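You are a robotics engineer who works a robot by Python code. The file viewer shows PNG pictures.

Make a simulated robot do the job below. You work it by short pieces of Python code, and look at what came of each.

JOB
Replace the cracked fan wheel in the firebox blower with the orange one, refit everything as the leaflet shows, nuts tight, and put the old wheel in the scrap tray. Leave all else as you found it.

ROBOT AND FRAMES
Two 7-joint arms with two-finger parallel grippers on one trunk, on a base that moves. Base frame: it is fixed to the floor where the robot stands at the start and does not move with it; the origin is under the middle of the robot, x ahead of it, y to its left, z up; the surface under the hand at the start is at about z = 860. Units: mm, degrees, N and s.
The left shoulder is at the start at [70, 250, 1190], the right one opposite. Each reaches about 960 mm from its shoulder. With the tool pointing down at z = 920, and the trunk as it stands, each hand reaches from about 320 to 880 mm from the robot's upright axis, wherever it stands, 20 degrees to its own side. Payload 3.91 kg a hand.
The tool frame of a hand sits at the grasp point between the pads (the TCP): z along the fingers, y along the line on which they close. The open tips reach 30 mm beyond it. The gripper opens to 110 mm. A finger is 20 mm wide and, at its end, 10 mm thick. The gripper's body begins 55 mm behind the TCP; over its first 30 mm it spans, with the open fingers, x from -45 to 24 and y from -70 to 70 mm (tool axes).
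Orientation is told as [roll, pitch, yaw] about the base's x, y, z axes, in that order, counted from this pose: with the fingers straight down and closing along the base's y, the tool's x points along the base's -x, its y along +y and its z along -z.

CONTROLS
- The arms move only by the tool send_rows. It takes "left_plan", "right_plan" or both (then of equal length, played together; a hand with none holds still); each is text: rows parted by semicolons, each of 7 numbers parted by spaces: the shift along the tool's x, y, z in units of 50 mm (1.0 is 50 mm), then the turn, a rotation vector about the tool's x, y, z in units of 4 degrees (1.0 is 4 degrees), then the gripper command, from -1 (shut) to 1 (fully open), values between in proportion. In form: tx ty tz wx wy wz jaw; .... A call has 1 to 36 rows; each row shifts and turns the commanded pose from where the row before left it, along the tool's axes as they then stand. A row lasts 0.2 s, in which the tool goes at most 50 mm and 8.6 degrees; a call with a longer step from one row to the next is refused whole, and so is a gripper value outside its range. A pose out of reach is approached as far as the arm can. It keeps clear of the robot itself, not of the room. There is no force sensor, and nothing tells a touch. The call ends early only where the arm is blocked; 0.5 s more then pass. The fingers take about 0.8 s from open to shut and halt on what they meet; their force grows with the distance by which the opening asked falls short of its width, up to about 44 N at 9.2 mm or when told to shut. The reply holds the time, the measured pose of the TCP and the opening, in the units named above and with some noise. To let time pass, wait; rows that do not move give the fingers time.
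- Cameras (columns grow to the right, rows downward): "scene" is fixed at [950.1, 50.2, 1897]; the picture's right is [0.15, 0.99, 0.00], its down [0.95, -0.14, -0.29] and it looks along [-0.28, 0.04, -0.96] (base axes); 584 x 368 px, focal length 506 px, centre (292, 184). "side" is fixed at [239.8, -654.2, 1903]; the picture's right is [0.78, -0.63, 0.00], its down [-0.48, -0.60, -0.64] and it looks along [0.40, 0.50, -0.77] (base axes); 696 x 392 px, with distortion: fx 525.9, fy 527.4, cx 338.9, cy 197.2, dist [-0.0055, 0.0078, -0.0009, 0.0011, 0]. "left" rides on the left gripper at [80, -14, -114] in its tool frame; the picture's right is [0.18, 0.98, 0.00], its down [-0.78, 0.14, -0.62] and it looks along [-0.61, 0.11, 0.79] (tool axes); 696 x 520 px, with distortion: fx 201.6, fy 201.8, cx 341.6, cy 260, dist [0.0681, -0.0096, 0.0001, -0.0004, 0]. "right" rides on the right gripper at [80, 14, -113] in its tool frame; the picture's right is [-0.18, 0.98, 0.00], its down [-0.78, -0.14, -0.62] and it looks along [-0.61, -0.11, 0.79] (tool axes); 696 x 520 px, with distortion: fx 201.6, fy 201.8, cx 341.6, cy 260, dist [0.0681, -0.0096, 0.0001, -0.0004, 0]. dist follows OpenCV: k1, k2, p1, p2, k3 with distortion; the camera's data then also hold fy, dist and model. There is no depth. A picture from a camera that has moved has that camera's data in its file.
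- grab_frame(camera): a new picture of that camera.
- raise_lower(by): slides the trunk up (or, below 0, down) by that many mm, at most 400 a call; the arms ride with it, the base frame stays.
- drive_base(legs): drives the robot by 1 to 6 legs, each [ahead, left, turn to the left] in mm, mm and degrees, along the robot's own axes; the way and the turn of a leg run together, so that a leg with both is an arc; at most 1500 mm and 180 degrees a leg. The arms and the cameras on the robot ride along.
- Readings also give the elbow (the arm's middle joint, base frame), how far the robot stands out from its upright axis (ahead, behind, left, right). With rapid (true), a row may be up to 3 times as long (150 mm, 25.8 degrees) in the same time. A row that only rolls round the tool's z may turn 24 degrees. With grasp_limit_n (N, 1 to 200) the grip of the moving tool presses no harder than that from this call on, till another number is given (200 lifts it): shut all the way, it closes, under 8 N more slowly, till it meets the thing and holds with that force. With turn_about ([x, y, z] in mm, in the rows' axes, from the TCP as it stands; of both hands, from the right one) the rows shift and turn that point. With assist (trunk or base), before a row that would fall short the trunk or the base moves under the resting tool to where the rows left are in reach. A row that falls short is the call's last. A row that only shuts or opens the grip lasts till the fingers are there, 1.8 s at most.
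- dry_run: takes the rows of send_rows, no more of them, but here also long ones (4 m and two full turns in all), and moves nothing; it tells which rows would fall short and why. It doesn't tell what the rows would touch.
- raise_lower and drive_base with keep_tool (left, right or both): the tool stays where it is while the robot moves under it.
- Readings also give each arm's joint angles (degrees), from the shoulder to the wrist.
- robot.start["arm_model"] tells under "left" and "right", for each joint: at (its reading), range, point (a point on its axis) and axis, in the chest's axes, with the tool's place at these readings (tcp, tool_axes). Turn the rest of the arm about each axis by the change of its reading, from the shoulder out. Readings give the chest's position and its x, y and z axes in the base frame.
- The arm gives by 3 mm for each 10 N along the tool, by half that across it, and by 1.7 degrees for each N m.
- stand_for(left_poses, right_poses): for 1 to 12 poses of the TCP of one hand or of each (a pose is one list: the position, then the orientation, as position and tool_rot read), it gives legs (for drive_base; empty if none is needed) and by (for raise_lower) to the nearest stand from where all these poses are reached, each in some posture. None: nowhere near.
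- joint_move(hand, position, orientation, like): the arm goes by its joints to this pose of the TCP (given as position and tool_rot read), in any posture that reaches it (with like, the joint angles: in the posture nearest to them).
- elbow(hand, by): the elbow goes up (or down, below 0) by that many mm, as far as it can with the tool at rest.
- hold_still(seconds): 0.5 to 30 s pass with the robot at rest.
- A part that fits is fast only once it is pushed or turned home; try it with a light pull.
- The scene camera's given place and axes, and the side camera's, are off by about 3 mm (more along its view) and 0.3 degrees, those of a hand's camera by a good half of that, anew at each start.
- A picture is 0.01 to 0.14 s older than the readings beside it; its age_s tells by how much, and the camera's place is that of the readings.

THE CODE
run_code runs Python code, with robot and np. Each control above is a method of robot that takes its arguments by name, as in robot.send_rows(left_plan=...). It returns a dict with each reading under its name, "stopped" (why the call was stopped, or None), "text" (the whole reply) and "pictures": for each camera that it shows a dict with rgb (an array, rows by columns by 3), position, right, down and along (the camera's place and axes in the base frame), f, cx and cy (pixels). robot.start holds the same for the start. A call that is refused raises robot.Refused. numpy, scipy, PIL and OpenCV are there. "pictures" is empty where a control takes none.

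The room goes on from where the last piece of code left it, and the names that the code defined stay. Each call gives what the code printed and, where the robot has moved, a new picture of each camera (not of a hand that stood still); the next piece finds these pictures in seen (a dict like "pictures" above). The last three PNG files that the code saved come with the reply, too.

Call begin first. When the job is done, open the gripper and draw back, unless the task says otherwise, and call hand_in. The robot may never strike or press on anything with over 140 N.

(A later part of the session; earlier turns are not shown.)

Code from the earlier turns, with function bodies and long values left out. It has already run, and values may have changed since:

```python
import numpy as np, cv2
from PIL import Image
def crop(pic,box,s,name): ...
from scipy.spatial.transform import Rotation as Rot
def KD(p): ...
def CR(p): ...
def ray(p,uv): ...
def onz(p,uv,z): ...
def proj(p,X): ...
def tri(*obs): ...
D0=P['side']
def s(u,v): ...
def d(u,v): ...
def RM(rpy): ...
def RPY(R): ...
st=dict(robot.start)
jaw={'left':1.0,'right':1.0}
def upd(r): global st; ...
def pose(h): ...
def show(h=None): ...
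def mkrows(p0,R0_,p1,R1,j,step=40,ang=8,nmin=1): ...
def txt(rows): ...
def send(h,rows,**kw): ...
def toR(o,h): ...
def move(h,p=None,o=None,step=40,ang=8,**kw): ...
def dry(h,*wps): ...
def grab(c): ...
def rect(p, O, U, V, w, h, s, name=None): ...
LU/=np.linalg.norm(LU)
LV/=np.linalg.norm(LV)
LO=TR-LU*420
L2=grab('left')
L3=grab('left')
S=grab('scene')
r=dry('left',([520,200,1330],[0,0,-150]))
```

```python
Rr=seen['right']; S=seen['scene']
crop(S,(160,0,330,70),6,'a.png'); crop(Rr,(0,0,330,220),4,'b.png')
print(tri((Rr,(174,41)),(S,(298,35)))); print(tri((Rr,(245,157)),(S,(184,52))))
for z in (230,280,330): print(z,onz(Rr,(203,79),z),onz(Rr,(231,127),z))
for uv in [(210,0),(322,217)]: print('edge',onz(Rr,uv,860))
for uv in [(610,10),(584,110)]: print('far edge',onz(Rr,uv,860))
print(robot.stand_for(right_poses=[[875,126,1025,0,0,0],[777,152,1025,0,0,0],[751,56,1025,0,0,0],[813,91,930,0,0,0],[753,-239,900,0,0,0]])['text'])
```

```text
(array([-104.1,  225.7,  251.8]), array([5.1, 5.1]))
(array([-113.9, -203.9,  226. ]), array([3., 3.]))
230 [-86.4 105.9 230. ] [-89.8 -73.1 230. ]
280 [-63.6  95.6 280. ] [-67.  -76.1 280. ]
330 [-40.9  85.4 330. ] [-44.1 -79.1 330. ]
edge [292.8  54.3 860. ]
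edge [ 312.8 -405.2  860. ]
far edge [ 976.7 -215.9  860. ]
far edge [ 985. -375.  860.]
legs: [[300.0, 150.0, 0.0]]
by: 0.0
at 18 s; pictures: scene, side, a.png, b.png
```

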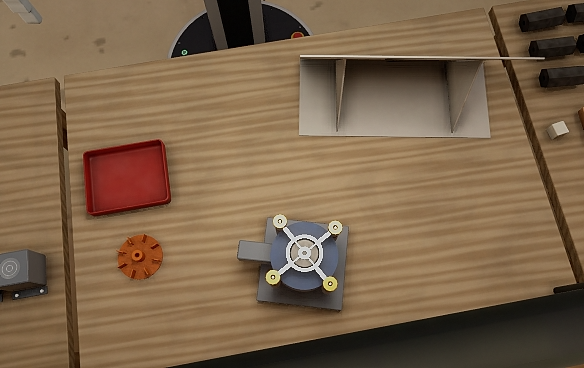

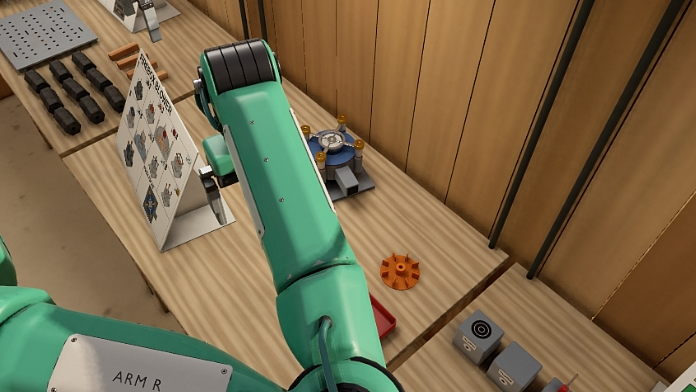

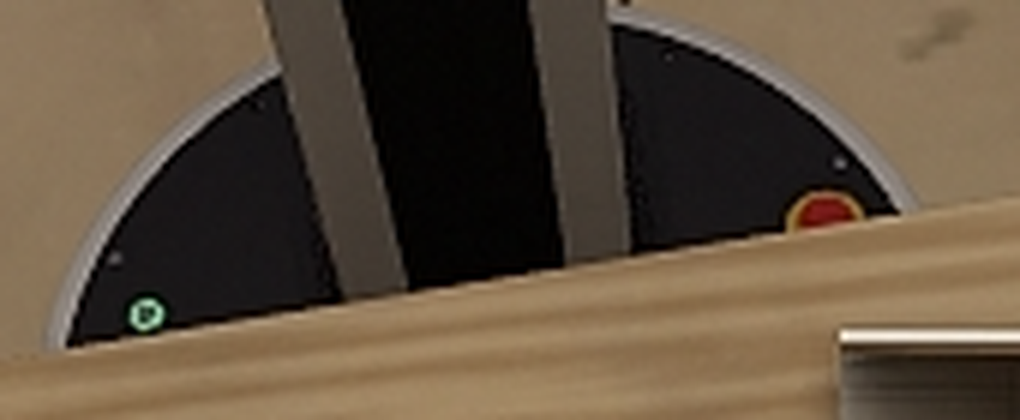

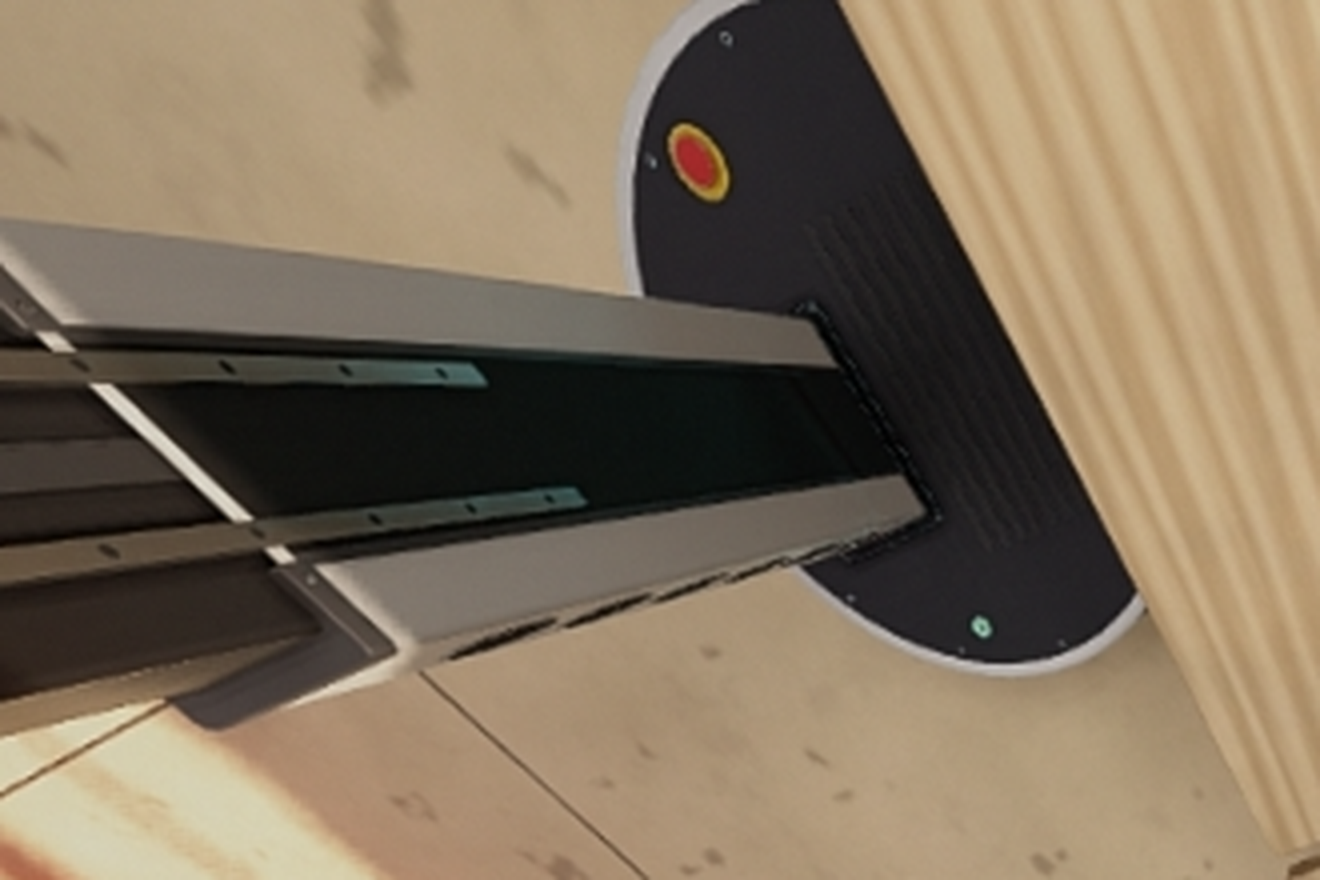

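```python
r=dry('right',([400,-300,1250],[0,0,0]),([230,-330,1000],[0,-15,15]))
if 'short' not in r['text']:
    move('right',[400,-300,1250],[0,0,0]);move('right',[230,-330,1000],[0,-15,15]); show('right')
```

```text
every row is in reach
right [231.3, -332.3, 998.8] [-0.3, -15.1, 15.2] w 109.8 q [-39.8, 67.3, -20.8, 136.6, -164.1, 57.4, -134.4] el [-18.0, -615.5, 1336.0] t 25.6
at 26 s; pictures: scene, right, side
```

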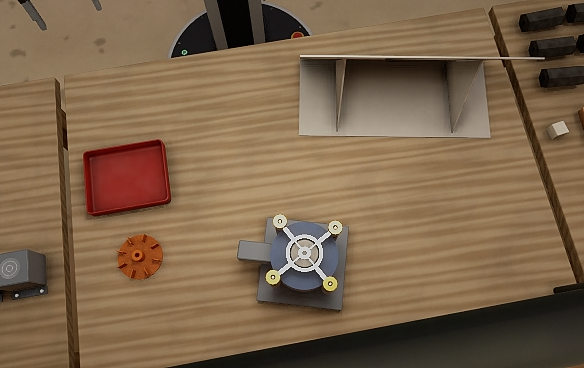

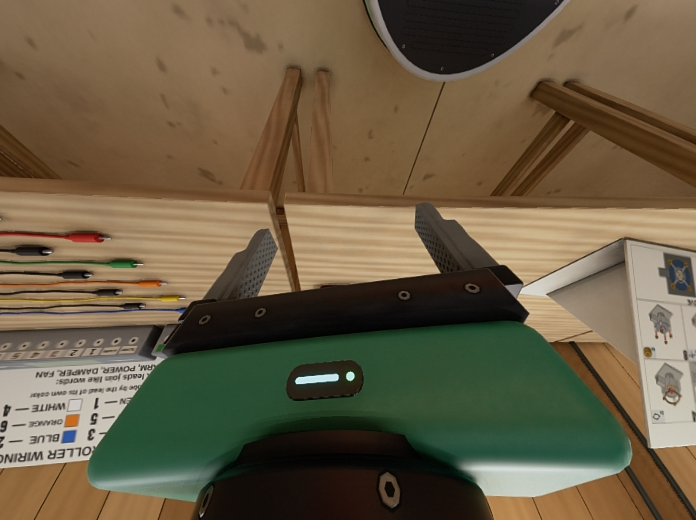

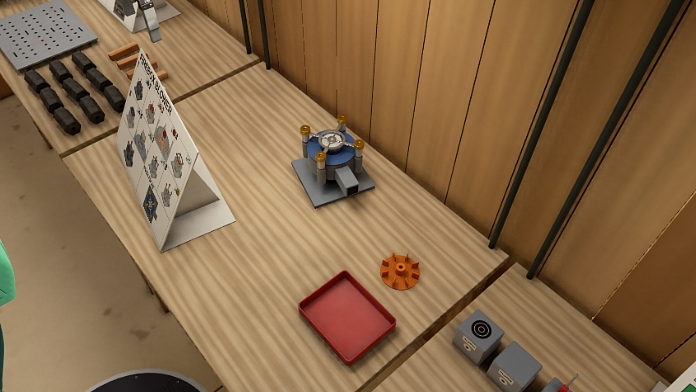

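```python
REF={'scene':seen['scene'],'side':seen['side']}
Ru=seen['right']
for uv in [(323,72),(540,90)]: print('leg',onz(Ru,uv,0))
move('right',[300,-320,1130],[0,0,0]); move('right',[450,-280,1250],[0,0,0]); show()
r=upd(robot.drive_base(legs=[[120,115,0]])); print(r['robot x, y, heading'],r['time'])
if not r['stopped']:
    r=upd(robot.drive_base(legs=[[130,0,0]])); print(r['text'])
```

```text
leg [ 342.1 -352.     0. ]
leg [340.8 562.6   0. ]
left [522.5, 331.3, 1331.8] [0.3, -0.4, 0.1] w 109.9 q [76.9, 61.6, -65.1, 113.3, 89.0, -104.5, 50.3] el [272.1, 591.6, 1428.1] t 29.0
right [450.9, -279.0, 1249.3] [-0.3, 0.3, 0.1] w 109.8 q [53.3, 58.1, -51.5, 127.3, -101.5, 106.2, -118.8] el [257.8, -580.1, 1342.7] t 29.0
[120.7, 112.1, -0.1] 31.1
time: 33.1
left_position: [773.1, 443.7, 1330.9]
left_tool_rot: [0.1, -0.2, 0.1]
left_gripper_width: 109.9
left_joint angles: [76.9, 61.5, -65.1, 113.3, 89.0, -104.5, 50.3]
left_elbow: [524.9, 706.2, 1428.4]
right_position: [701.0, -166.0, 1249.2]
right_tool_rot: [-0.4, 0.2, 0.1]
right_gripper_width: 109.8
right_joint angles: [53.3, 58.1, -51.4, 127.3, -101.5, 106.1, -118.9]
right_elbow: [504.4, -468.0, 1342.3]
trunk travel left (down, up): [-904.0, 36.0]
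robot x, y, heading: [253.6, 112.3, 0.2]
stands out: [578.0, 290.0, 674.0, 663.0]
chest position: [255.3, 113.6, 1467.7]
chest axes: [[1.0, 0.0, -0.0039], [0.0, 1.0, -0.0001], [0.0039, 0.0001, 1.0]]
at 33 s; pictures: scene, right, left, side
```

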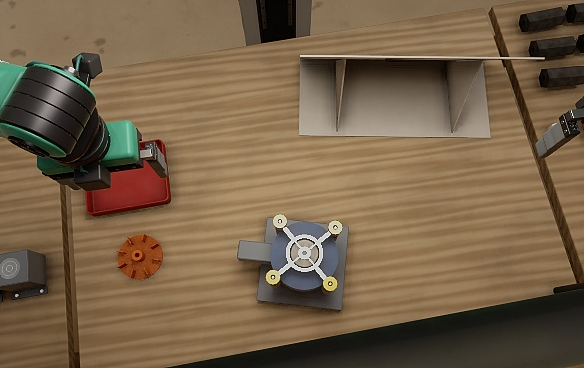

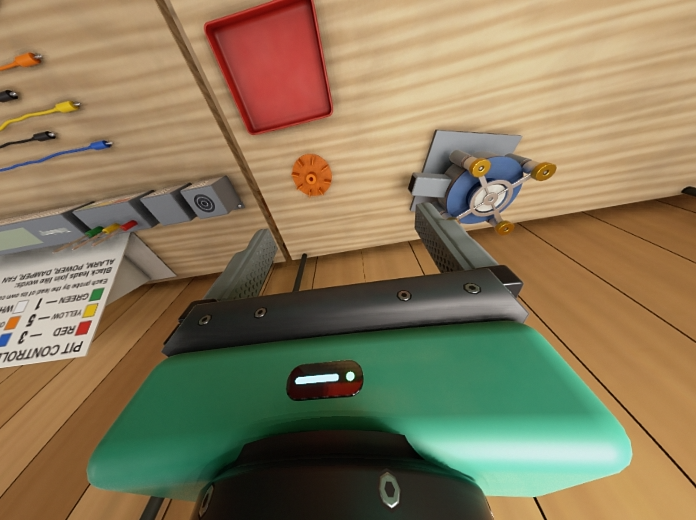

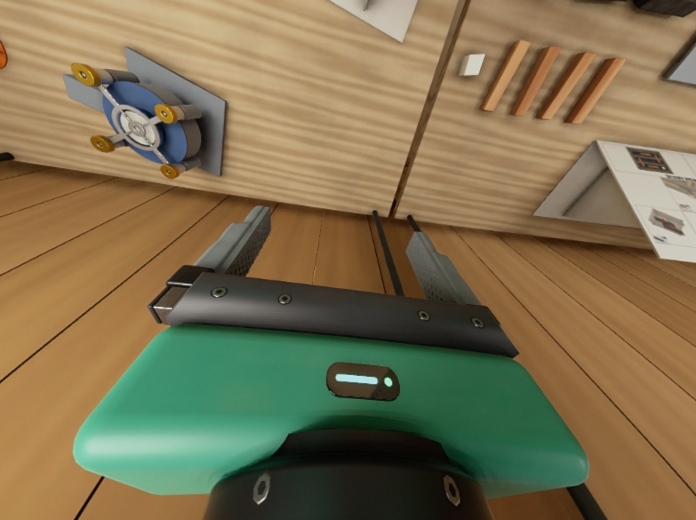

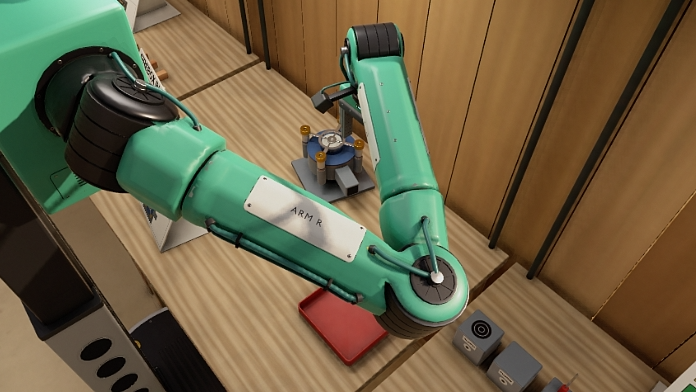

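```python
A=[];Cc=[]
for i in range(12):
    p=grab('right'); A.append(list(st['right_position'])+list(st['right_tool_rot'])+list(st['right_joint angles'])+[st['right_gripper_width']]+list(st['chest position'])); 
    pp,R=pose('right'); Cc.append(list(R.T@(p['position']-pp))+list(R.T@p['along']*1000))
np.set_printoptions(precision=2)
A=np.array(A);print(A.mean(0));print(A.std(0));print(np.mean(Cc,0),np.std(Cc,0)); print(st['time'])
print(robot.grab_frame(camera='right')['text'])
im=np.clip((REF['scene']['rgb']/255.)**0.5*255,0,255).astype('u1'); crop(im,(0,250,584,368),2.4,'a.png')
```

```text
[ 701.  -166.  1249.2   -0.4    0.2    0.1   53.3   58.1  -51.4  127.3 -101.5  106.1 -118.9  109.8  255.3  113.6 1467.7]
[0. 0. 0. 0. 0. 0. 0. 0. 0. 0. 0. 0. 0. 0. 0. 0. 0.]
[  78.97   14.75 -113.03 -605.65 -109.35  788.27] [0. 0. 0. 0. 0. 0.]
33.1
taken
at 33 s; pictures: a.png
```

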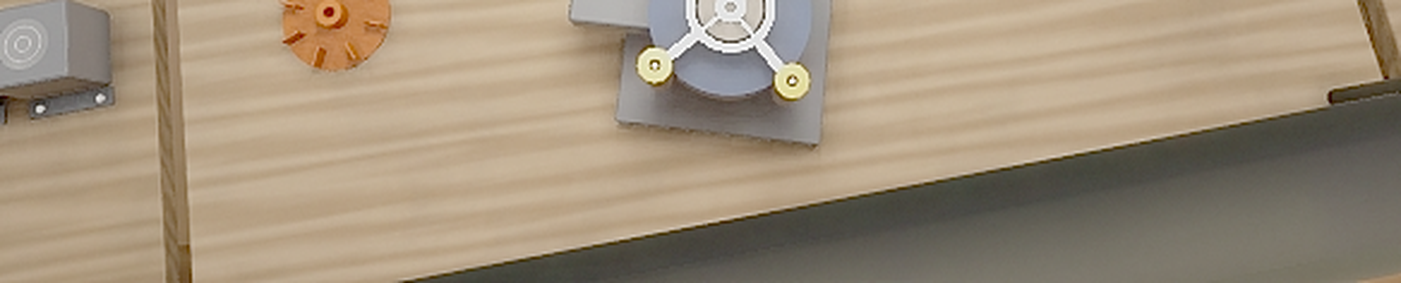

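```python
A=[];Cc=[]
for i in range(12):
    upd(robot.hold_still(seconds=0.5)); p=grab('right'); A.append(list(st['right_position'])+list(st['right_tool_rot'])+list(st['right_joint angles'])+[st['right_gripper_width']]+list(st['chest position'])); 
    Cc.append(list(p['position'])+list(p['along']*1000)+list(p['right']*1000))
A=np.array(A);print(A.mean(0));print(A.std(0));print(np.mean(Cc,0),np.std(Cc,0)); print(st['time'])
R=RM(A.mean(0)[3:6]);c=np.mean(Cc,0);print(R.T@(c[:3]-A.mean(0)[:3]),R.T@c[3:6],R.T@c[6:9])
print(A[:,:6]);print(np.array(Cc)[:,:3])
```

```text
[ 700.71 -165.26 1249.36   -0.4     0.2     0.1    53.3    58.1   -51.5   127.2  -101.6   106.1  -119.    109.8   254.5   113.06 1468.62]
[0.13 0.35 0.11 0.   0.   0.   0.   0.   0.   0.   0.   0.   0.   0.   0.1  0.19 0.28]
[ 622.59 -151.23 1362.1   603.62 -113.9  -789.06  177.26  984.21   -6.49] [0.03 0.22 0.   0.28 0.04 0.23 0.17 0.03 0.19]
39.2
[  78.49   13.38 -112.56] [-606.18 -109.46  787.73] [-179.    983.91   -1.  ]
[[ 701.1 -166.  1249.    -0.4    0.2    0.1]
 [ 700.5 -166.1 1249.3   -0.4    0.2    0.1]
 [ 700.6 -165.1 1249.4   -0.4    0.2    0.1]
 [ 700.7 -165.1 1249.4   -0.4    0.2    0.1]
 [ 700.7 -165.1 1249.4   -0.4    0.2    0.1]
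 [ 700.7 -165.1 1249.4   -0.4    0.2    0.1]
 [ 700.7 -165.1 1249.4   -0.4    0.2    0.1]
 [ 700.7 -165.1 1249.4   -0.4    0.2    0.1]
 [ 700.7 -165.1 1249.4   -0.4    0.2    0.1]
 [ 700.7 -165.1 1249.4   -0.4    0.2    0.1]
 [ 700.7 -165.1 1249.4   -0.4    0.2    0.1]
 [ 700.7 -165.1 1249.4   -0.4    0.2    0.1]]
[[ 622.6 -150.5 1362.1]
 [ 622.6 -151.3 1362.1]
 [ 622.5 -151.3 1362.1]
 [ 622.6 -151.3 1362.1]
 [ 622.6 -151.3 1362.1]
 [ 622.6 -151.3 1362.1]
 [ 622.6 -151.3 1362.1]
 [ 622.6 -151.3 1362.1]
 [ 622.6 -151.3 1362.1]
 [ 622.6 -151.3 1362.1]
 [ 622.6 -151.3 1362.1]
 [ 622.6 -151.3 1362.1]]
at 39 s; pictures: scene, side
```

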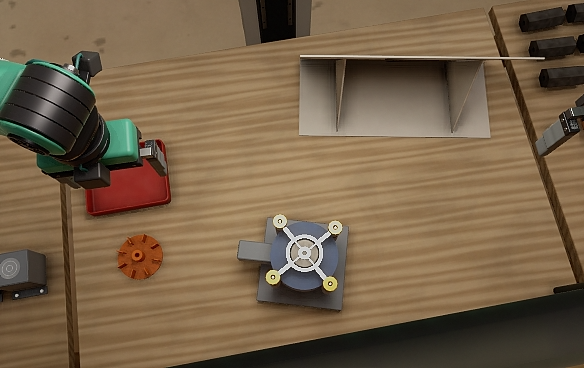

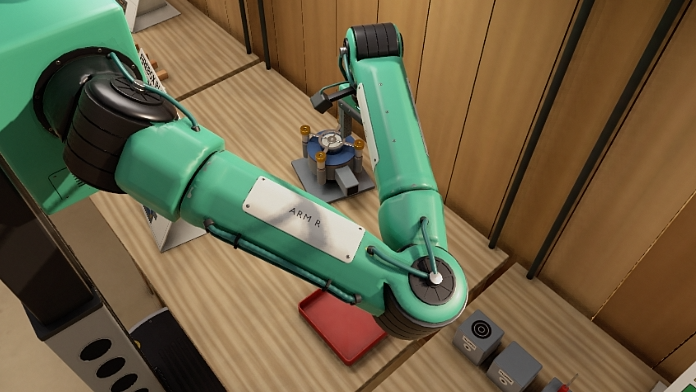

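```python
print('wall foot',onz(REF['scene'],(565,367),0),onz(REF['scene'],(583,364),0))
cmd={h:pose(h) for h in ('left','right')}
LOG=[]
def sync(h): cmd[h]=pose(h)
def err(h):
    p,R=pose(h);return p-cmd[h][0],Rot.from_matrix(R@cmd[h][1].T).as_rotvec(degrees=True)
def play(h,rows,**kw):
    for i in range(0,len(rows),36):
        rr=rows[i:i+36]
        r=upd(robot.send_rows(**{h+'_plan':txt(rr)},**kw))
        p,R=cmd[h]
        for w in rr:
            p=p+R@np.array(w[:3])*50; R=R@Rot.from_rotvec(np.array(w[3:6])*4,degrees=True).as_matrix()
        cmd[h]=(p,R); jaw[h]=rr[-1][6]
        LOG.append((h,p.copy(),RPY(R),*err(h)))
        if r.get('stopped') or 'short' in r['text']:
            print(r['text']); raise RuntimeError('stopped')
    return r
def go(h,p=None,o=None,step=40,ang=8,**kw):
    p0,Ra=cmd[h]; p=p0 if p is None else np.array(p,float); R=Ra if o is None else toR(o,h)
    return play(h,mkrows(p0,Ra,p,R,jaw[h],step,ang),**kw)
def rep(h='right'):
    e=err(h);print(h,'cmd',cmd[h][0],RPY(cmd[h][1]),'err',e[0],e[1],'w',st[h+'_gripper_width'],'q',st[h+'_joint angles'],'t',st['time'])
go('right',[813,91,1130],[0,0,0]);rep()
V=[grab('right')]
for i in range(3):
    go('right',[813,91,1110]);rep(); go('right',[813,91,1090]);rep()
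V.append(grab('right'))
crop(V[-1],(230,60,470,290),5,'a.png')
```

```text
wall foot [1195.39  989.17    0.  ] [1195.02 1055.2     0.  ]
right cmd [ 813.   91. 1130.] [-0.  0.  0.] err [-0.3  0.5  1.1] [-0.2 -0.1  0.1] w 109.8 q [60.7, 18.8, -73.5, 93.4, -117.7, 97.1, -111.2] t 41.9
right cmd [ 813.   91. 1110.] [-0.  0.  0.] err [-1.  -0.1  0.5] [-0.2 -0.1 -0. ] w 109.8 q [59.5, 18.7, -74.7, 92.3, -118.9, 95.2, -111.8] t 43.0
right cmd [ 813.   91. 1090.] [-0.  0.  0.] err [-0.9 -1.5  1.1] [-0.2 -0.   0.1] w 109.8 q [58.5, 18.6, -75.7, 90.9, -119.9, 93.3, -112.4] t 43.6
right cmd [ 813.   91. 1110.] [-0.  0.  0.] err [-0.1 -1.5  1.3] [-0.2 -0.1 -0. ] w 109.8 q [59.4, 18.7, -74.0, 92.3, -119.1, 95.7, -112.0] t 44.2
right cmd [ 813.   91. 1090.] [-0.  0.  0.] err [1.1 0.6 2.4] [-0.2  0.  -0. ] w 109.8 q [58.3, 18.4, -75.1, 90.8, -120.2, 93.8, -112.7] t 44.8
right cmd [ 813.   91. 1110.] [-0.  0.  0.] err [ 2.3 -1.1  2. ] [-0.2 -0.1 -0. ] w 109.8 q [59.6, 18.7, -74.3, 92.1, -118.9, 95.4, -112.0] t 45.5
right cmd [ 813.   91. 1090.] [-0.  0.  0.] err [ 1.1 -0.5  2.1] [-0.2  0.  -0. ] w 109.8 q [58.6, 18.5, -75.4, 90.8, -119.9, 93.6, -112.6] t 46.1
at 46 s; pictures: scene, right, side, a.png
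```

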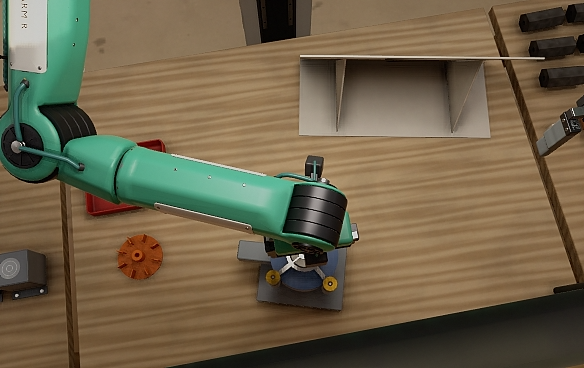

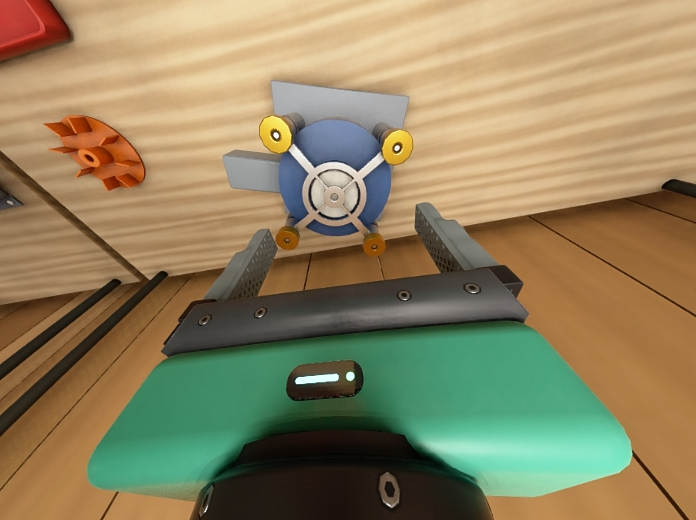

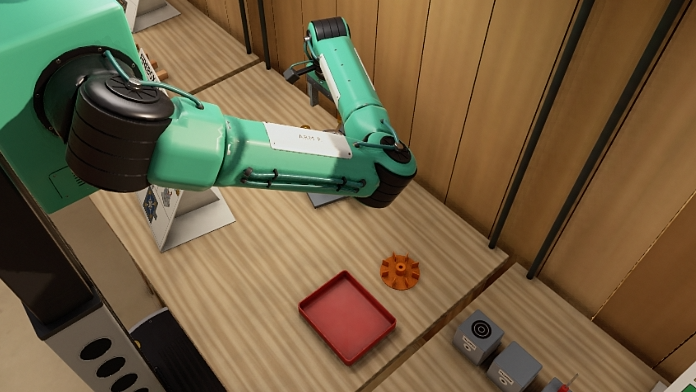

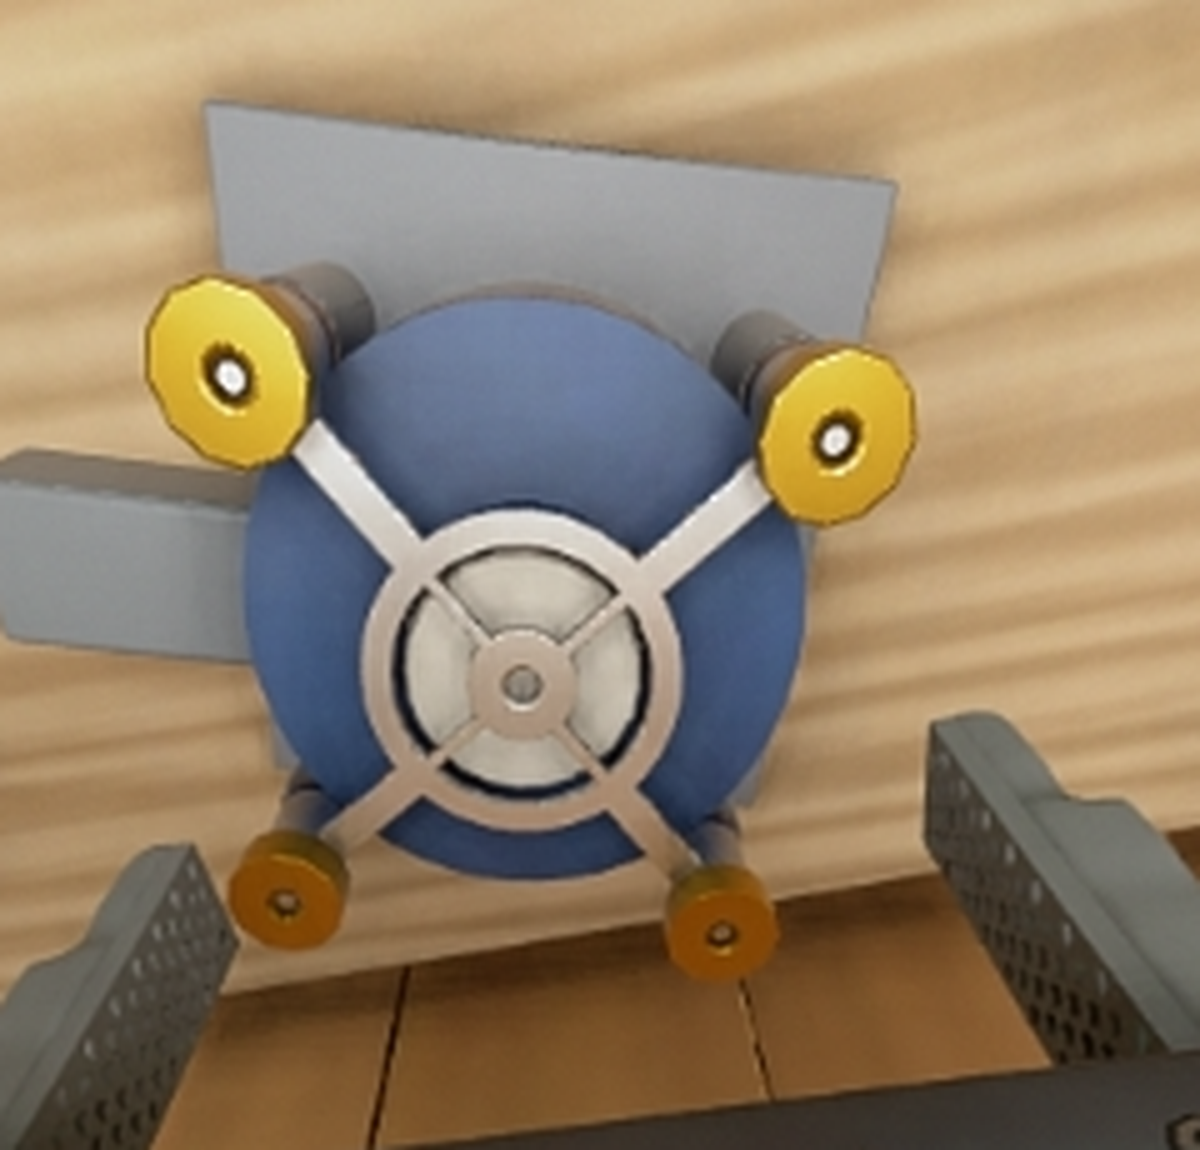

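```python
def roll(h,deg,dz=0,per=20,**kw):
    # turn about the tool z (positive = clockwise seen from above when pointing down), dz = advance along tool z
    n=int(max(1,np.ceil(abs(deg)/(per if dz==0 else min(per,8.4)))))
    return play(h,[[0,0,dz/50/n,0,0,deg/4/n,jaw[h]]]*n,**kw)
def snap(h='right'):
    p=dict(grab(h)); p['cmd']=(cmd[h][0].copy(),cmd[h][1].copy()); p['meas']=pose(h); p['q']=list(st[h+'_joint angles']); return p
go('right',[813,91,1070]); roll('right',-30)
V=[snap()];rep()
for i in range(6):
    roll('right',48); V.append(snap()); rep()
N0=np.array([[751.3,55.6,1004],[777.3,152.1,1004],[874.8,126.5,1004],[848.6,29.2,1004],[813,91,996]])
def top(p,c,half,s,z=None):
    # view from above: picture up = +x, picture left = +y
    z=c[2] if z is None else z
    return rect(p,[c[0]+half,c[1]+half,z],[0,-1,0],[-1,0,0],2*half,2*half,s)
M=np.vstack([np.hstack([top(p,c,20,5) for p in V]) for c in N0]); Image.fromarray(M).save('a.png')
```

```text
right cmd [ 813.   91. 1070.] [ 0.  0. 30.] err [-0.8  0.6  2.9] [-0.05  0.09  0.4 ] w 109.8 q [60.3, 18.8, -80.5, 89.3, -118.1, 88.8, -141.9] t 47.7
right cmd [ 813.   91. 1070.] [  0.   0. -18.] err [-1.3 -0.5  1.6] [ 0.03  0.1  -0.3 ] w 109.8 q [55.2, 17.9, -73.6, 89.4, -123.0, 93.2, -96.0] t 48.8
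right cmd [ 813.   91. 1070.] [  0.   0. -66.] err [-0.2 -1.   1.5] [-0.18 -0.08 -0.  ] w 109.8 q [49.3, 15.7, -65.3, 89.4, -129.8, 98.6, -52.1] t 49.9
right cmd [ 813.   91. 1070.] [   0.    0. -114.] err [-0.1 -1.   1.5] [ 0.  0. -0.] w 109.8 q [47.5, 14.7, -62.6, 89.4, -132.1, 100.3, -5.6] t 51.0
right cmd [ 813.   91. 1070.] [   0.    0. -162.] err [ 0.6 -1.1  2.8] [ 0.1   0.03 -0.4 ] w 109.8 q [46.3, 14.5, -60.9, 89.6, -133.1, 101.0, 41.7] t 51.9
right cmd [ 813.   91. 1070.] [  0.   0. 150.] err [0.3 0.7 1.1] [ 0.1   0.17 -0.2 ] w 109.8 q [47.1, 14.7, -62.1, 89.4, -132.1, 100.4, 90.3] t 52.9
right cmd [ 813.   91. 1070.] [  0.   0. 102.] err [-1.4  0.8  1.9] [ 0.02 -0.1  -0.2 ] w 109.8 q [45.3, 13.8, -59.6, 89.5, -134.6, 101.9, 136.9] t 53.9
at 54 s; pictures: scene, right, side, a.png
```

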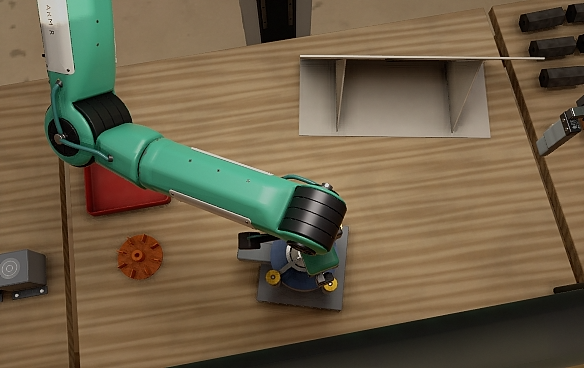

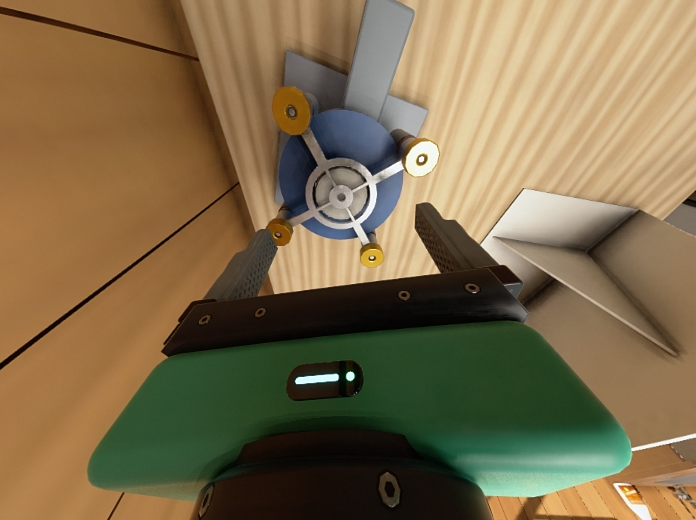

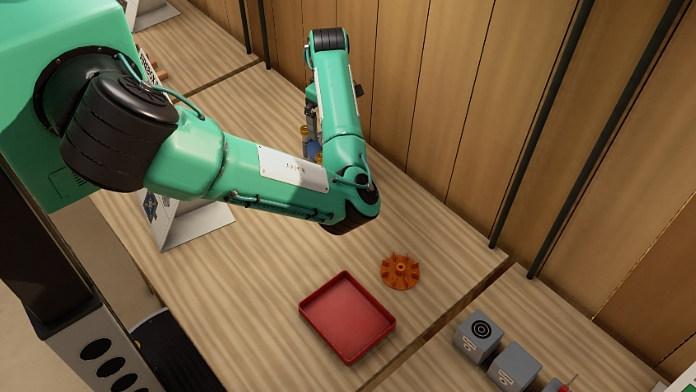

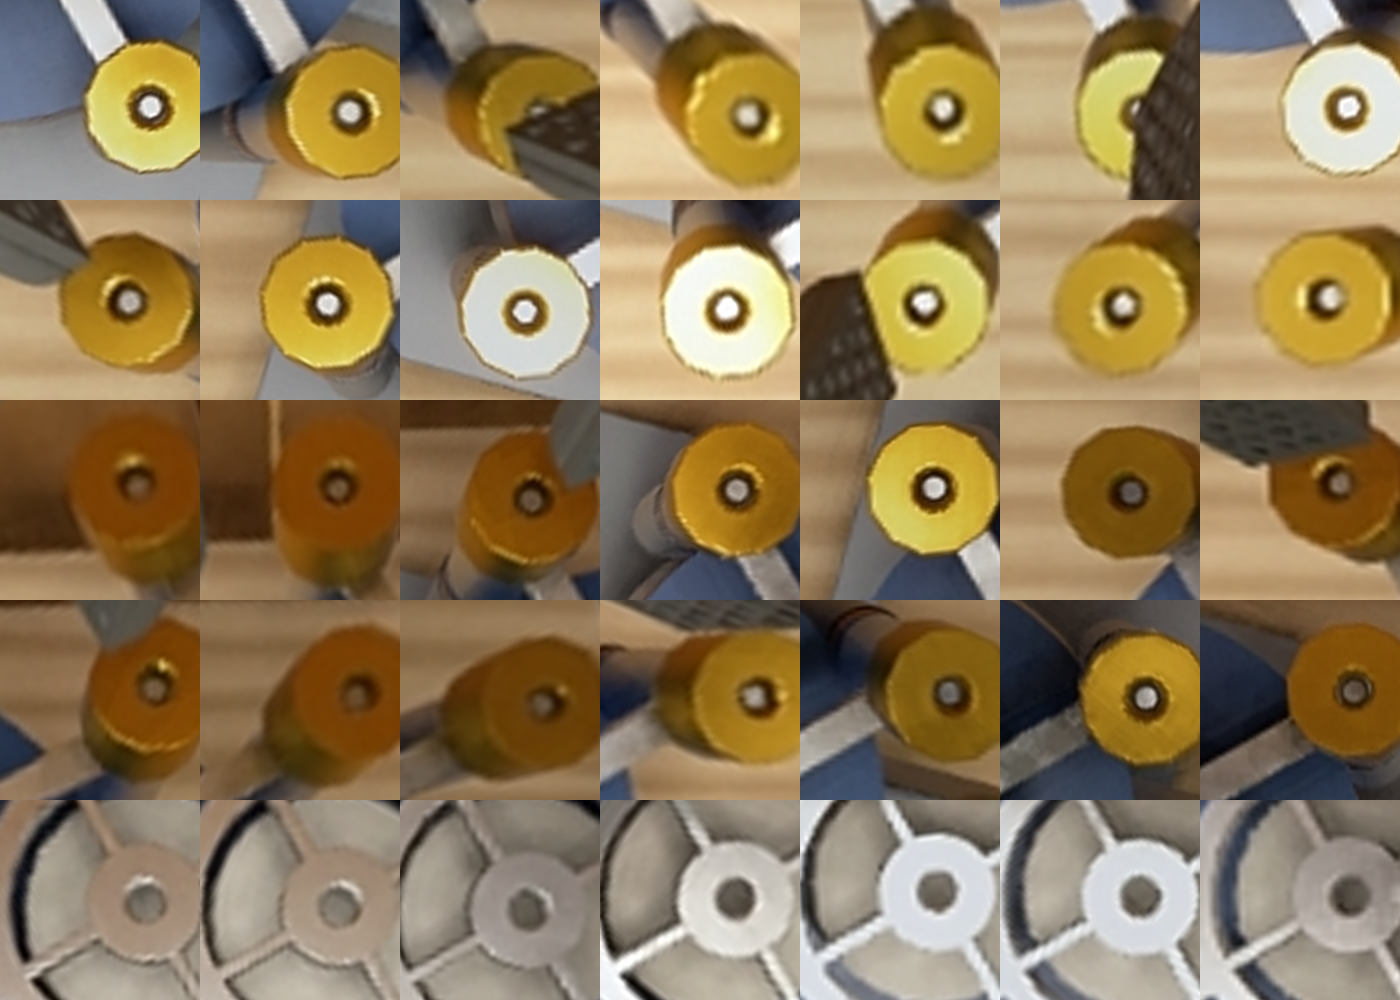

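```python
from scipy.optimize import least_squares
from scipy import ndimage as ndi
def findstud(p,c,half=8,s=10):
    im=top(p,c,half+6,s).astype('f4'); g=np.log(im.mean(2)+10)
    r=np.hypot(*np.meshgrid(np.arange(-50,51),np.arange(-50,51)))/s
    k=(r<2.0)/(r<2.0).sum()-((r>2.9)&(r<3.9))/((r>2.9)&(r<3.9)).sum()
    f=cv2.filter2D(g,-1,k.astype('f4'))[6*s:-6*s,6*s:-6*s]
    i,j=np.unravel_index(f.argmax(),f.shape)
    X=np.array([c[0]+half-i/s,c[1]+half-j/s,c[2]]); return X,proj(p,X),f.max()
N1=N0[:4]+[[-1.5,-9,0],[-1,-5,0],[2,-7,0],[1,-10.5,0]]
OB=[]
for vi,p in enumerate(V):
    for ni,c in enumerate(N1):
        if (vi,ni) in [(2,0),(5,0)]: continue
        X,uv,sc=findstud(p,c,4); OB.append((vi,ni,uv))
nomC=np.array([80,14,-113.]); nomR=np.array([[-0.179,0.9839,0],[-0.7755,-0.141,-0.6154],[-0.6055,-0.11,0.7882]]); 
u,_,vt=np.linalg.svd(nomR); nomR=u@vt
def camfrom(p,T,cal):
    q=dict(p); pp,R=T; q['position']=pp+R@cal[0]; A=cal[1]@R.T; q['right'],q['down'],q['along']=A; return q
def mkcal(x): return (nomC+x[:3],nomR@Rot.from_rotvec(x[3:6],degrees=True).as_matrix())
for key in ('cmd','meas','cam'):
    def res(x):
        cal=mkcal(x);N=x[6:].reshape(4,3);out=[]
        for vi,ni,uv in OB:
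            p=V[vi]
            if key=='cam':
                R=CR(p).T@nomR; T=(p['position']-R@nomC,R)
            else: T=p[key]
            out+=list(proj(camfrom(p,T,cal),N[ni])-uv)
        return np.r_[out,x[:3]/2*0.5,x[3:6]/0.2*0.5]
    o=least_squares(res,np.r_[np.zeros(6),N1.ravel()]); print(key,'rms',np.sqrt(np.mean(o.fun[:-6]**2)),o.x[:6]);N=o.x[6:].reshape(4,3);print(N,np.linalg.norm(N-np.roll(N,1,0),axis=1),N.mean(0))
```

```text
cmd rms 0.4449250480012448 [-0.21  1.13  0.    0.01  0.16  0.02]
[[ 749.46   46.85 1001.81]
 [ 776.65  147.11 1002.25]
 [ 877.13  120.02 1001.88]
 [ 850.01   19.47 1001.58]] [104.21 103.88 104.07 104.15] [ 813.31   83.36 1001.88]
meas rms 0.7529563631533095 [ 4.23  2.04 -0.02 -0.06  0.05  0.01]
[[744.87  44.34 993.34]
 [774.   150.02 993.47]
 [880.76 121.24 992.92]
 [851.68  15.57 993.29]] [110.61 109.63 110.57 109.6 ] [812.83  82.79 993.26]
cam rms 0.6359754342168388 [ 3.29  0.79 -0.21  0.11  0.12  0.01]
[[747.    44.53 997.73]
 [774.97 149.09 997.56]
 [879.31 120.46 997.26]
 [850.82  16.39 997.96]] [107.57 108.23 108.2  107.9 ] [813.03  82.62 997.63]
at 54 s; pictures: none, as the robot has not moved
```

```python
Nc=np.array([[749.46,46.85,1002],[776.65,147.11,1002],[877.13,120.02,1002],[850.01,19.47,1002]])
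n0=len(V)
roll('right',-78)   # yaw 180
for xy in [(749,47),(777,147)]:
    go('right',[*xy,1060]); V.append(snap())
go('right',[790,83,1150]); V.append(snap())
roll('right',-90)   # yaw -90
for xy,z in [((813,30),1110),((777,60),1055),((850,20),1055)]:
    go('right',[*xy,z]); V.append(snap())
roll('right',-90)   # yaw 0
for xy,z in [((850,20),1055),((877,120),1055),((850,83),1140)]:
    go('right',[*xy,z]); V.append(snap())
rep()
cal0=mkcal(np.array([-0.21,1.13,0,0.01,0.16,0.02]))
M=np.vstack([np.hstack([top(camfrom(p,p['cmd'],cal0),c,18,4) for p in V[n0:]]) for c in Nc]); Image.fromarray(M).save('a.png')
```

```text
right cmd [ 850.   83. 1140.] [-0.  0.  0.] err [-0.9 -0.4 -0.6] [-0.1  0.1  0. ] w 109.8 q [75.1, 19.8, -89.3, 87.4, -104.0, 85.0, -111.8] t 69.7
at 70 s; pictures: scene, right, side, a.png
```

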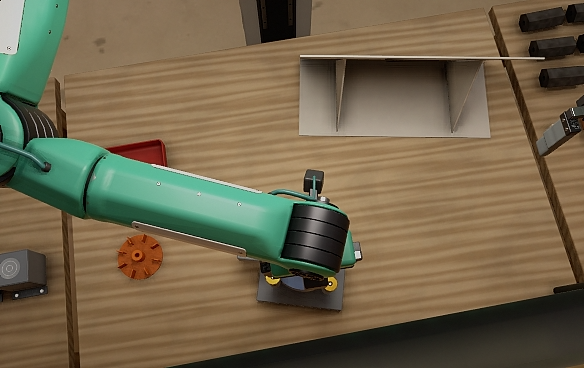

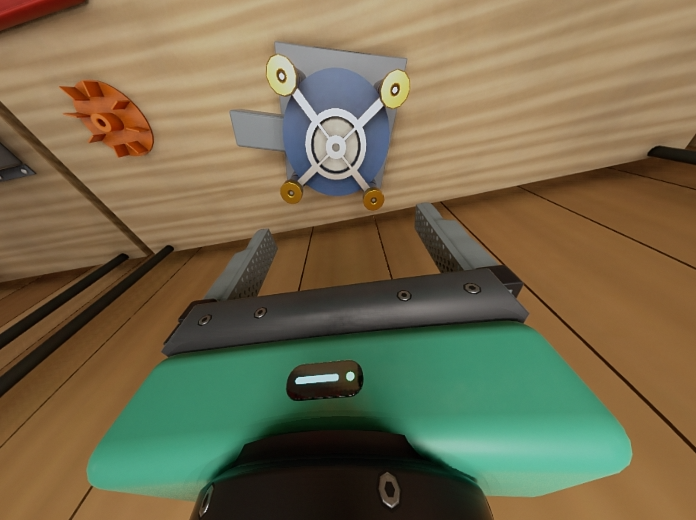

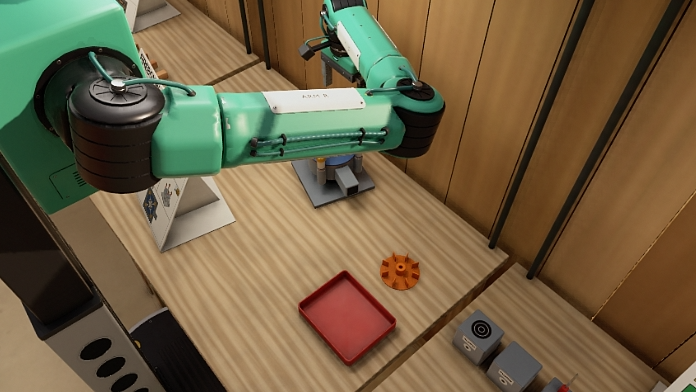

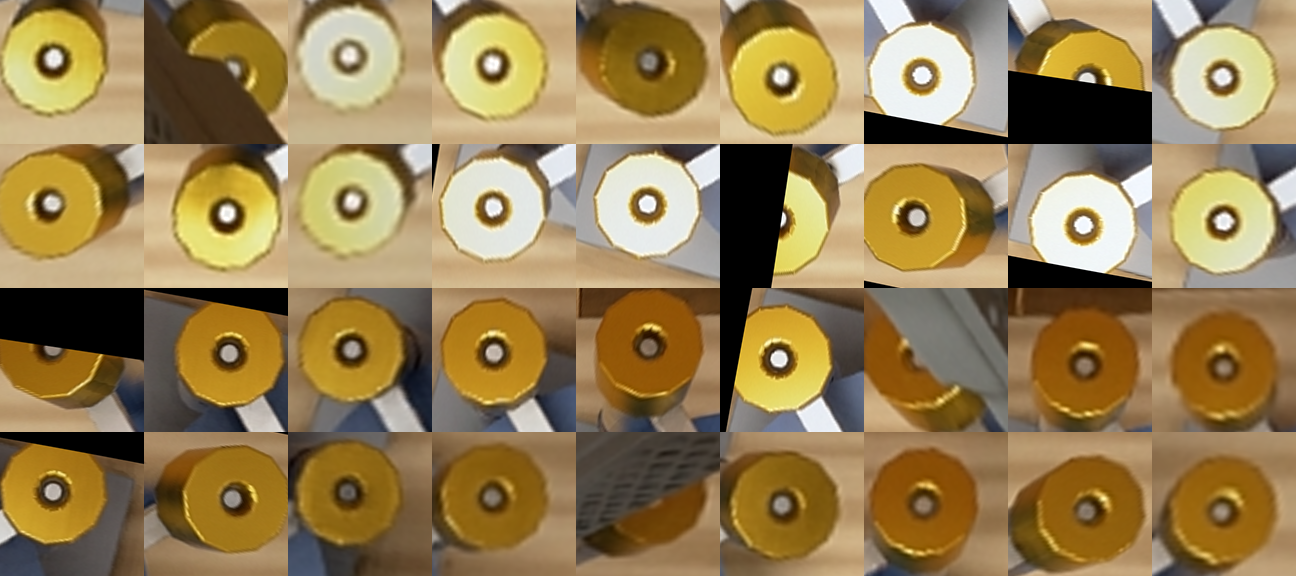

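```python
bad={(1,0),(7,0),(5,1),(0,2),(6,2),(4,3)}
for vi in range(n0,len(V)):
    p=V[vi]
    for ni,c in enumerate(Nc):
        if (vi-n0,ni) in bad: continue
        X,uv,sc=findstud(camfrom(p,p['cmd'],cal0),c,6); OB.append((vi,ni,uv))
nv=len(V)
camT=[(p['position']-(CR(p).T@nomR)@nomC,CR(p).T@nomR) for p in V]
print('cam-vs-meas',np.mean([p['meas'][1].T@(p['position']-p['meas'][0]) for p in V],0),np.std([p['meas'][1].T@(p['position']-p['meas'][0]) for p in V],0))
print('rot',np.array([Rot.from_matrix(p['meas'][1].T@t[1]).as_rotvec(degrees=True) for p,t in zip(V,camT)]).std(0))
def res(x):
    cal=mkcal(x);N=x[6:18].reshape(4,3);D=x[18:].reshape(nv,6);out=[]
    Ts=[(V[i]['meas'][0]+D[i,:3],Rot.from_rotvec(D[i,3:],degrees=True).as_matrix()@V[i]['meas'][1]) for i in range(nv)]
    cs=[camfrom(V[i],Ts[i],cal) for i in range(nv)]
    for vi,ni,uv in OB: out+=list((proj(cs[vi],N[ni])-uv)/0.25)
    for i in range(nv): out+=list(D[i,:3]/0.9)+list(D[i,3:]/0.06)+list((V[i]['position']-Ts[i][0]-Ts[i][1]@nomC)/0.9)
    return np.r_[out,x[:3]/1.8,x[3:6]/0.2]
o=least_squares(res,np.r_[np.zeros(6),Nc.ravel(),np.zeros(nv*6)])
print('px rms',0.25*np.sqrt(np.mean(o.fun[:2*len(OB)]**2)),o.x[:6]);N=o.x[6:18].reshape(4,3);print(N,np.linalg.norm(N-np.roll(N,1,0),axis=1),N.mean(0))
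D=o.x[18:].reshape(nv,6)
for i,p in enumerate(V):
    t=p['meas'][0]+D[i,:3]; print(i,'true-meas',D[i,:3],'true-cam',t-camT[i][0],'true-cmd',t-p['cmd'][0],D[i,3:])
```

```text
cam-vs-meas [  79.5    14.31 -113.64] [0.89 0.72 0.63]
rot [0.1  0.09 0.08]
px rms 0.12405719913600433 [-2.76  0.09 -0.11 -0.02  0.26  0.04]
[[ 751.6    48.04 1011.6 ]
 [ 777.73  144.27 1011.69]
 [ 874.01  118.13 1011.57]
 [ 847.84   21.93 1011.88]] [99.72 99.71 99.77 99.7 ] [ 812.79   83.09 1011.69]
0 true-meas [ 0.84 -0.49 -0.4 ] true-cam [-0.74 -0.36 -0.69] true-cmd [0.04 0.11 2.5 ] [ 0.    0.01 -0.09]
1 true-meas [0.84 0.01 0.55] true-cam [-0.4  -0.28 -1.08] true-cmd [-0.46 -0.49  2.15] [-0.01  0.01  0.04]
2 true-meas [0.57 0.5  0.53] true-cam [ 0.53 -0.44  0.74] true-cmd [ 0.37 -0.5   2.03] [-0.01 -0.02 -0.03]
3 true-meas [-0.07 -0.05 -0.  ] true-cam [-0.26  0.16 -1.37] true-cmd [-0.17 -1.05  1.5 ] [-0.01 -0.01  0.01]
4 true-meas [-1.36 -0.77 -0.65] true-cam [-0.6   0.42 -0.35] true-cmd [-0.76 -1.87  2.15] [0.01 0.01 0.02]
5 true-meas [-1.48 -1.03  0.12] true-cam [ 0.89 -0.43 -0.21] true-cmd [-1.18 -0.33  1.22] [-0.01 -0.    0.02]
6 true-meas [ 0.32 -1.17  0.31] true-cam [-0.62  0.21 -0.31] true-cmd [-1.08 -0.37  2.21] [-0.    0.    0.04]
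7 true-meas [0.6  0.31 0.37] true-cam [ 0.72  0.8  -0.77] true-cmd [-1.4  -3.59  2.27] [ 0.   -0.02  0.03]
8 true-meas [0.84 0.05 0.28] true-cam [-0.23  0.12 -0.08] true-cmd [-0.96 -0.35  0.38] [-0.   -0.   -0.02]
9 true-meas [-0.42  1.02  0.25] true-cam [0.87 0.08 0.6 ] true-cmd [-2.32 -2.88  0.95] [ 0.01 -0.01 -0.03]
10 true-meas [ 0.19 -0.69  0.75] true-cam [-1.48  0.07 -0.47] true-cmd [-2.11 -0.79  0.95] [ 0.02  0.02 -0.  ]
11 true-meas [ 0.04 -0.32  0.84] true-cam [ 0.04  0.15 -0.37] true-cmd [-1.46  0.18  1.64] [-0.    0.01  0.  ]
12 true-meas [-0.19 -0.25  0.09] true-cam [-0.5  -0.21 -0.22] true-cmd [-1.79 -1.25  0.99] [-0.    0.01 -0.  ]
13 true-meas [0.62 0.25 0.68] true-cam [ 0.06 -0.44  0.78] true-cmd [-1.08 -0.15  1.28] [-0.    0.   -0.02]
14 true-meas [0.44 1.05 0.67] true-cam [-0.15  0.43 -0.56] true-cmd [-0.66 -0.25  1.07] [0.02 0.01 0.02]
15 true-meas [0.8  0.54 0.68] true-cam [-0.06 -0.04  0.44] true-cmd [-0.1   0.14  0.08] [ 0.01 -0.01 -0.01]
at 70 s; pictures: none, as the robot has not moved
```

```python
def grip(h,j,n=1,**kw):
    return play(h,[[0,0,0,0,0,0,j]]*n,**kw)
FP=[]
for j in (1,0.2,-0.5,-1):
    grip('right',j); p=snap(); p['w']=st['right_gripper_width']; FP.append(p); print(j,p['w'],st['time'])
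ims=[np.array(Image.fromarray(p['rgb']).crop((240,190,460,290)).resize((1320,600),Image.BICUBIC)) for p in FP]
Image.fromarray(np.vstack(ims[:2])).save('a.png');Image.fromarray(np.vstack(ims[2:])).save('b.png')
```

```text
1 109.8 70.0
0.2 65.8 70.8
-0.5 27.9 71.4
-1 0.0 72.0
at 72 s; pictures: scene, right, side, a.png, b.png
```

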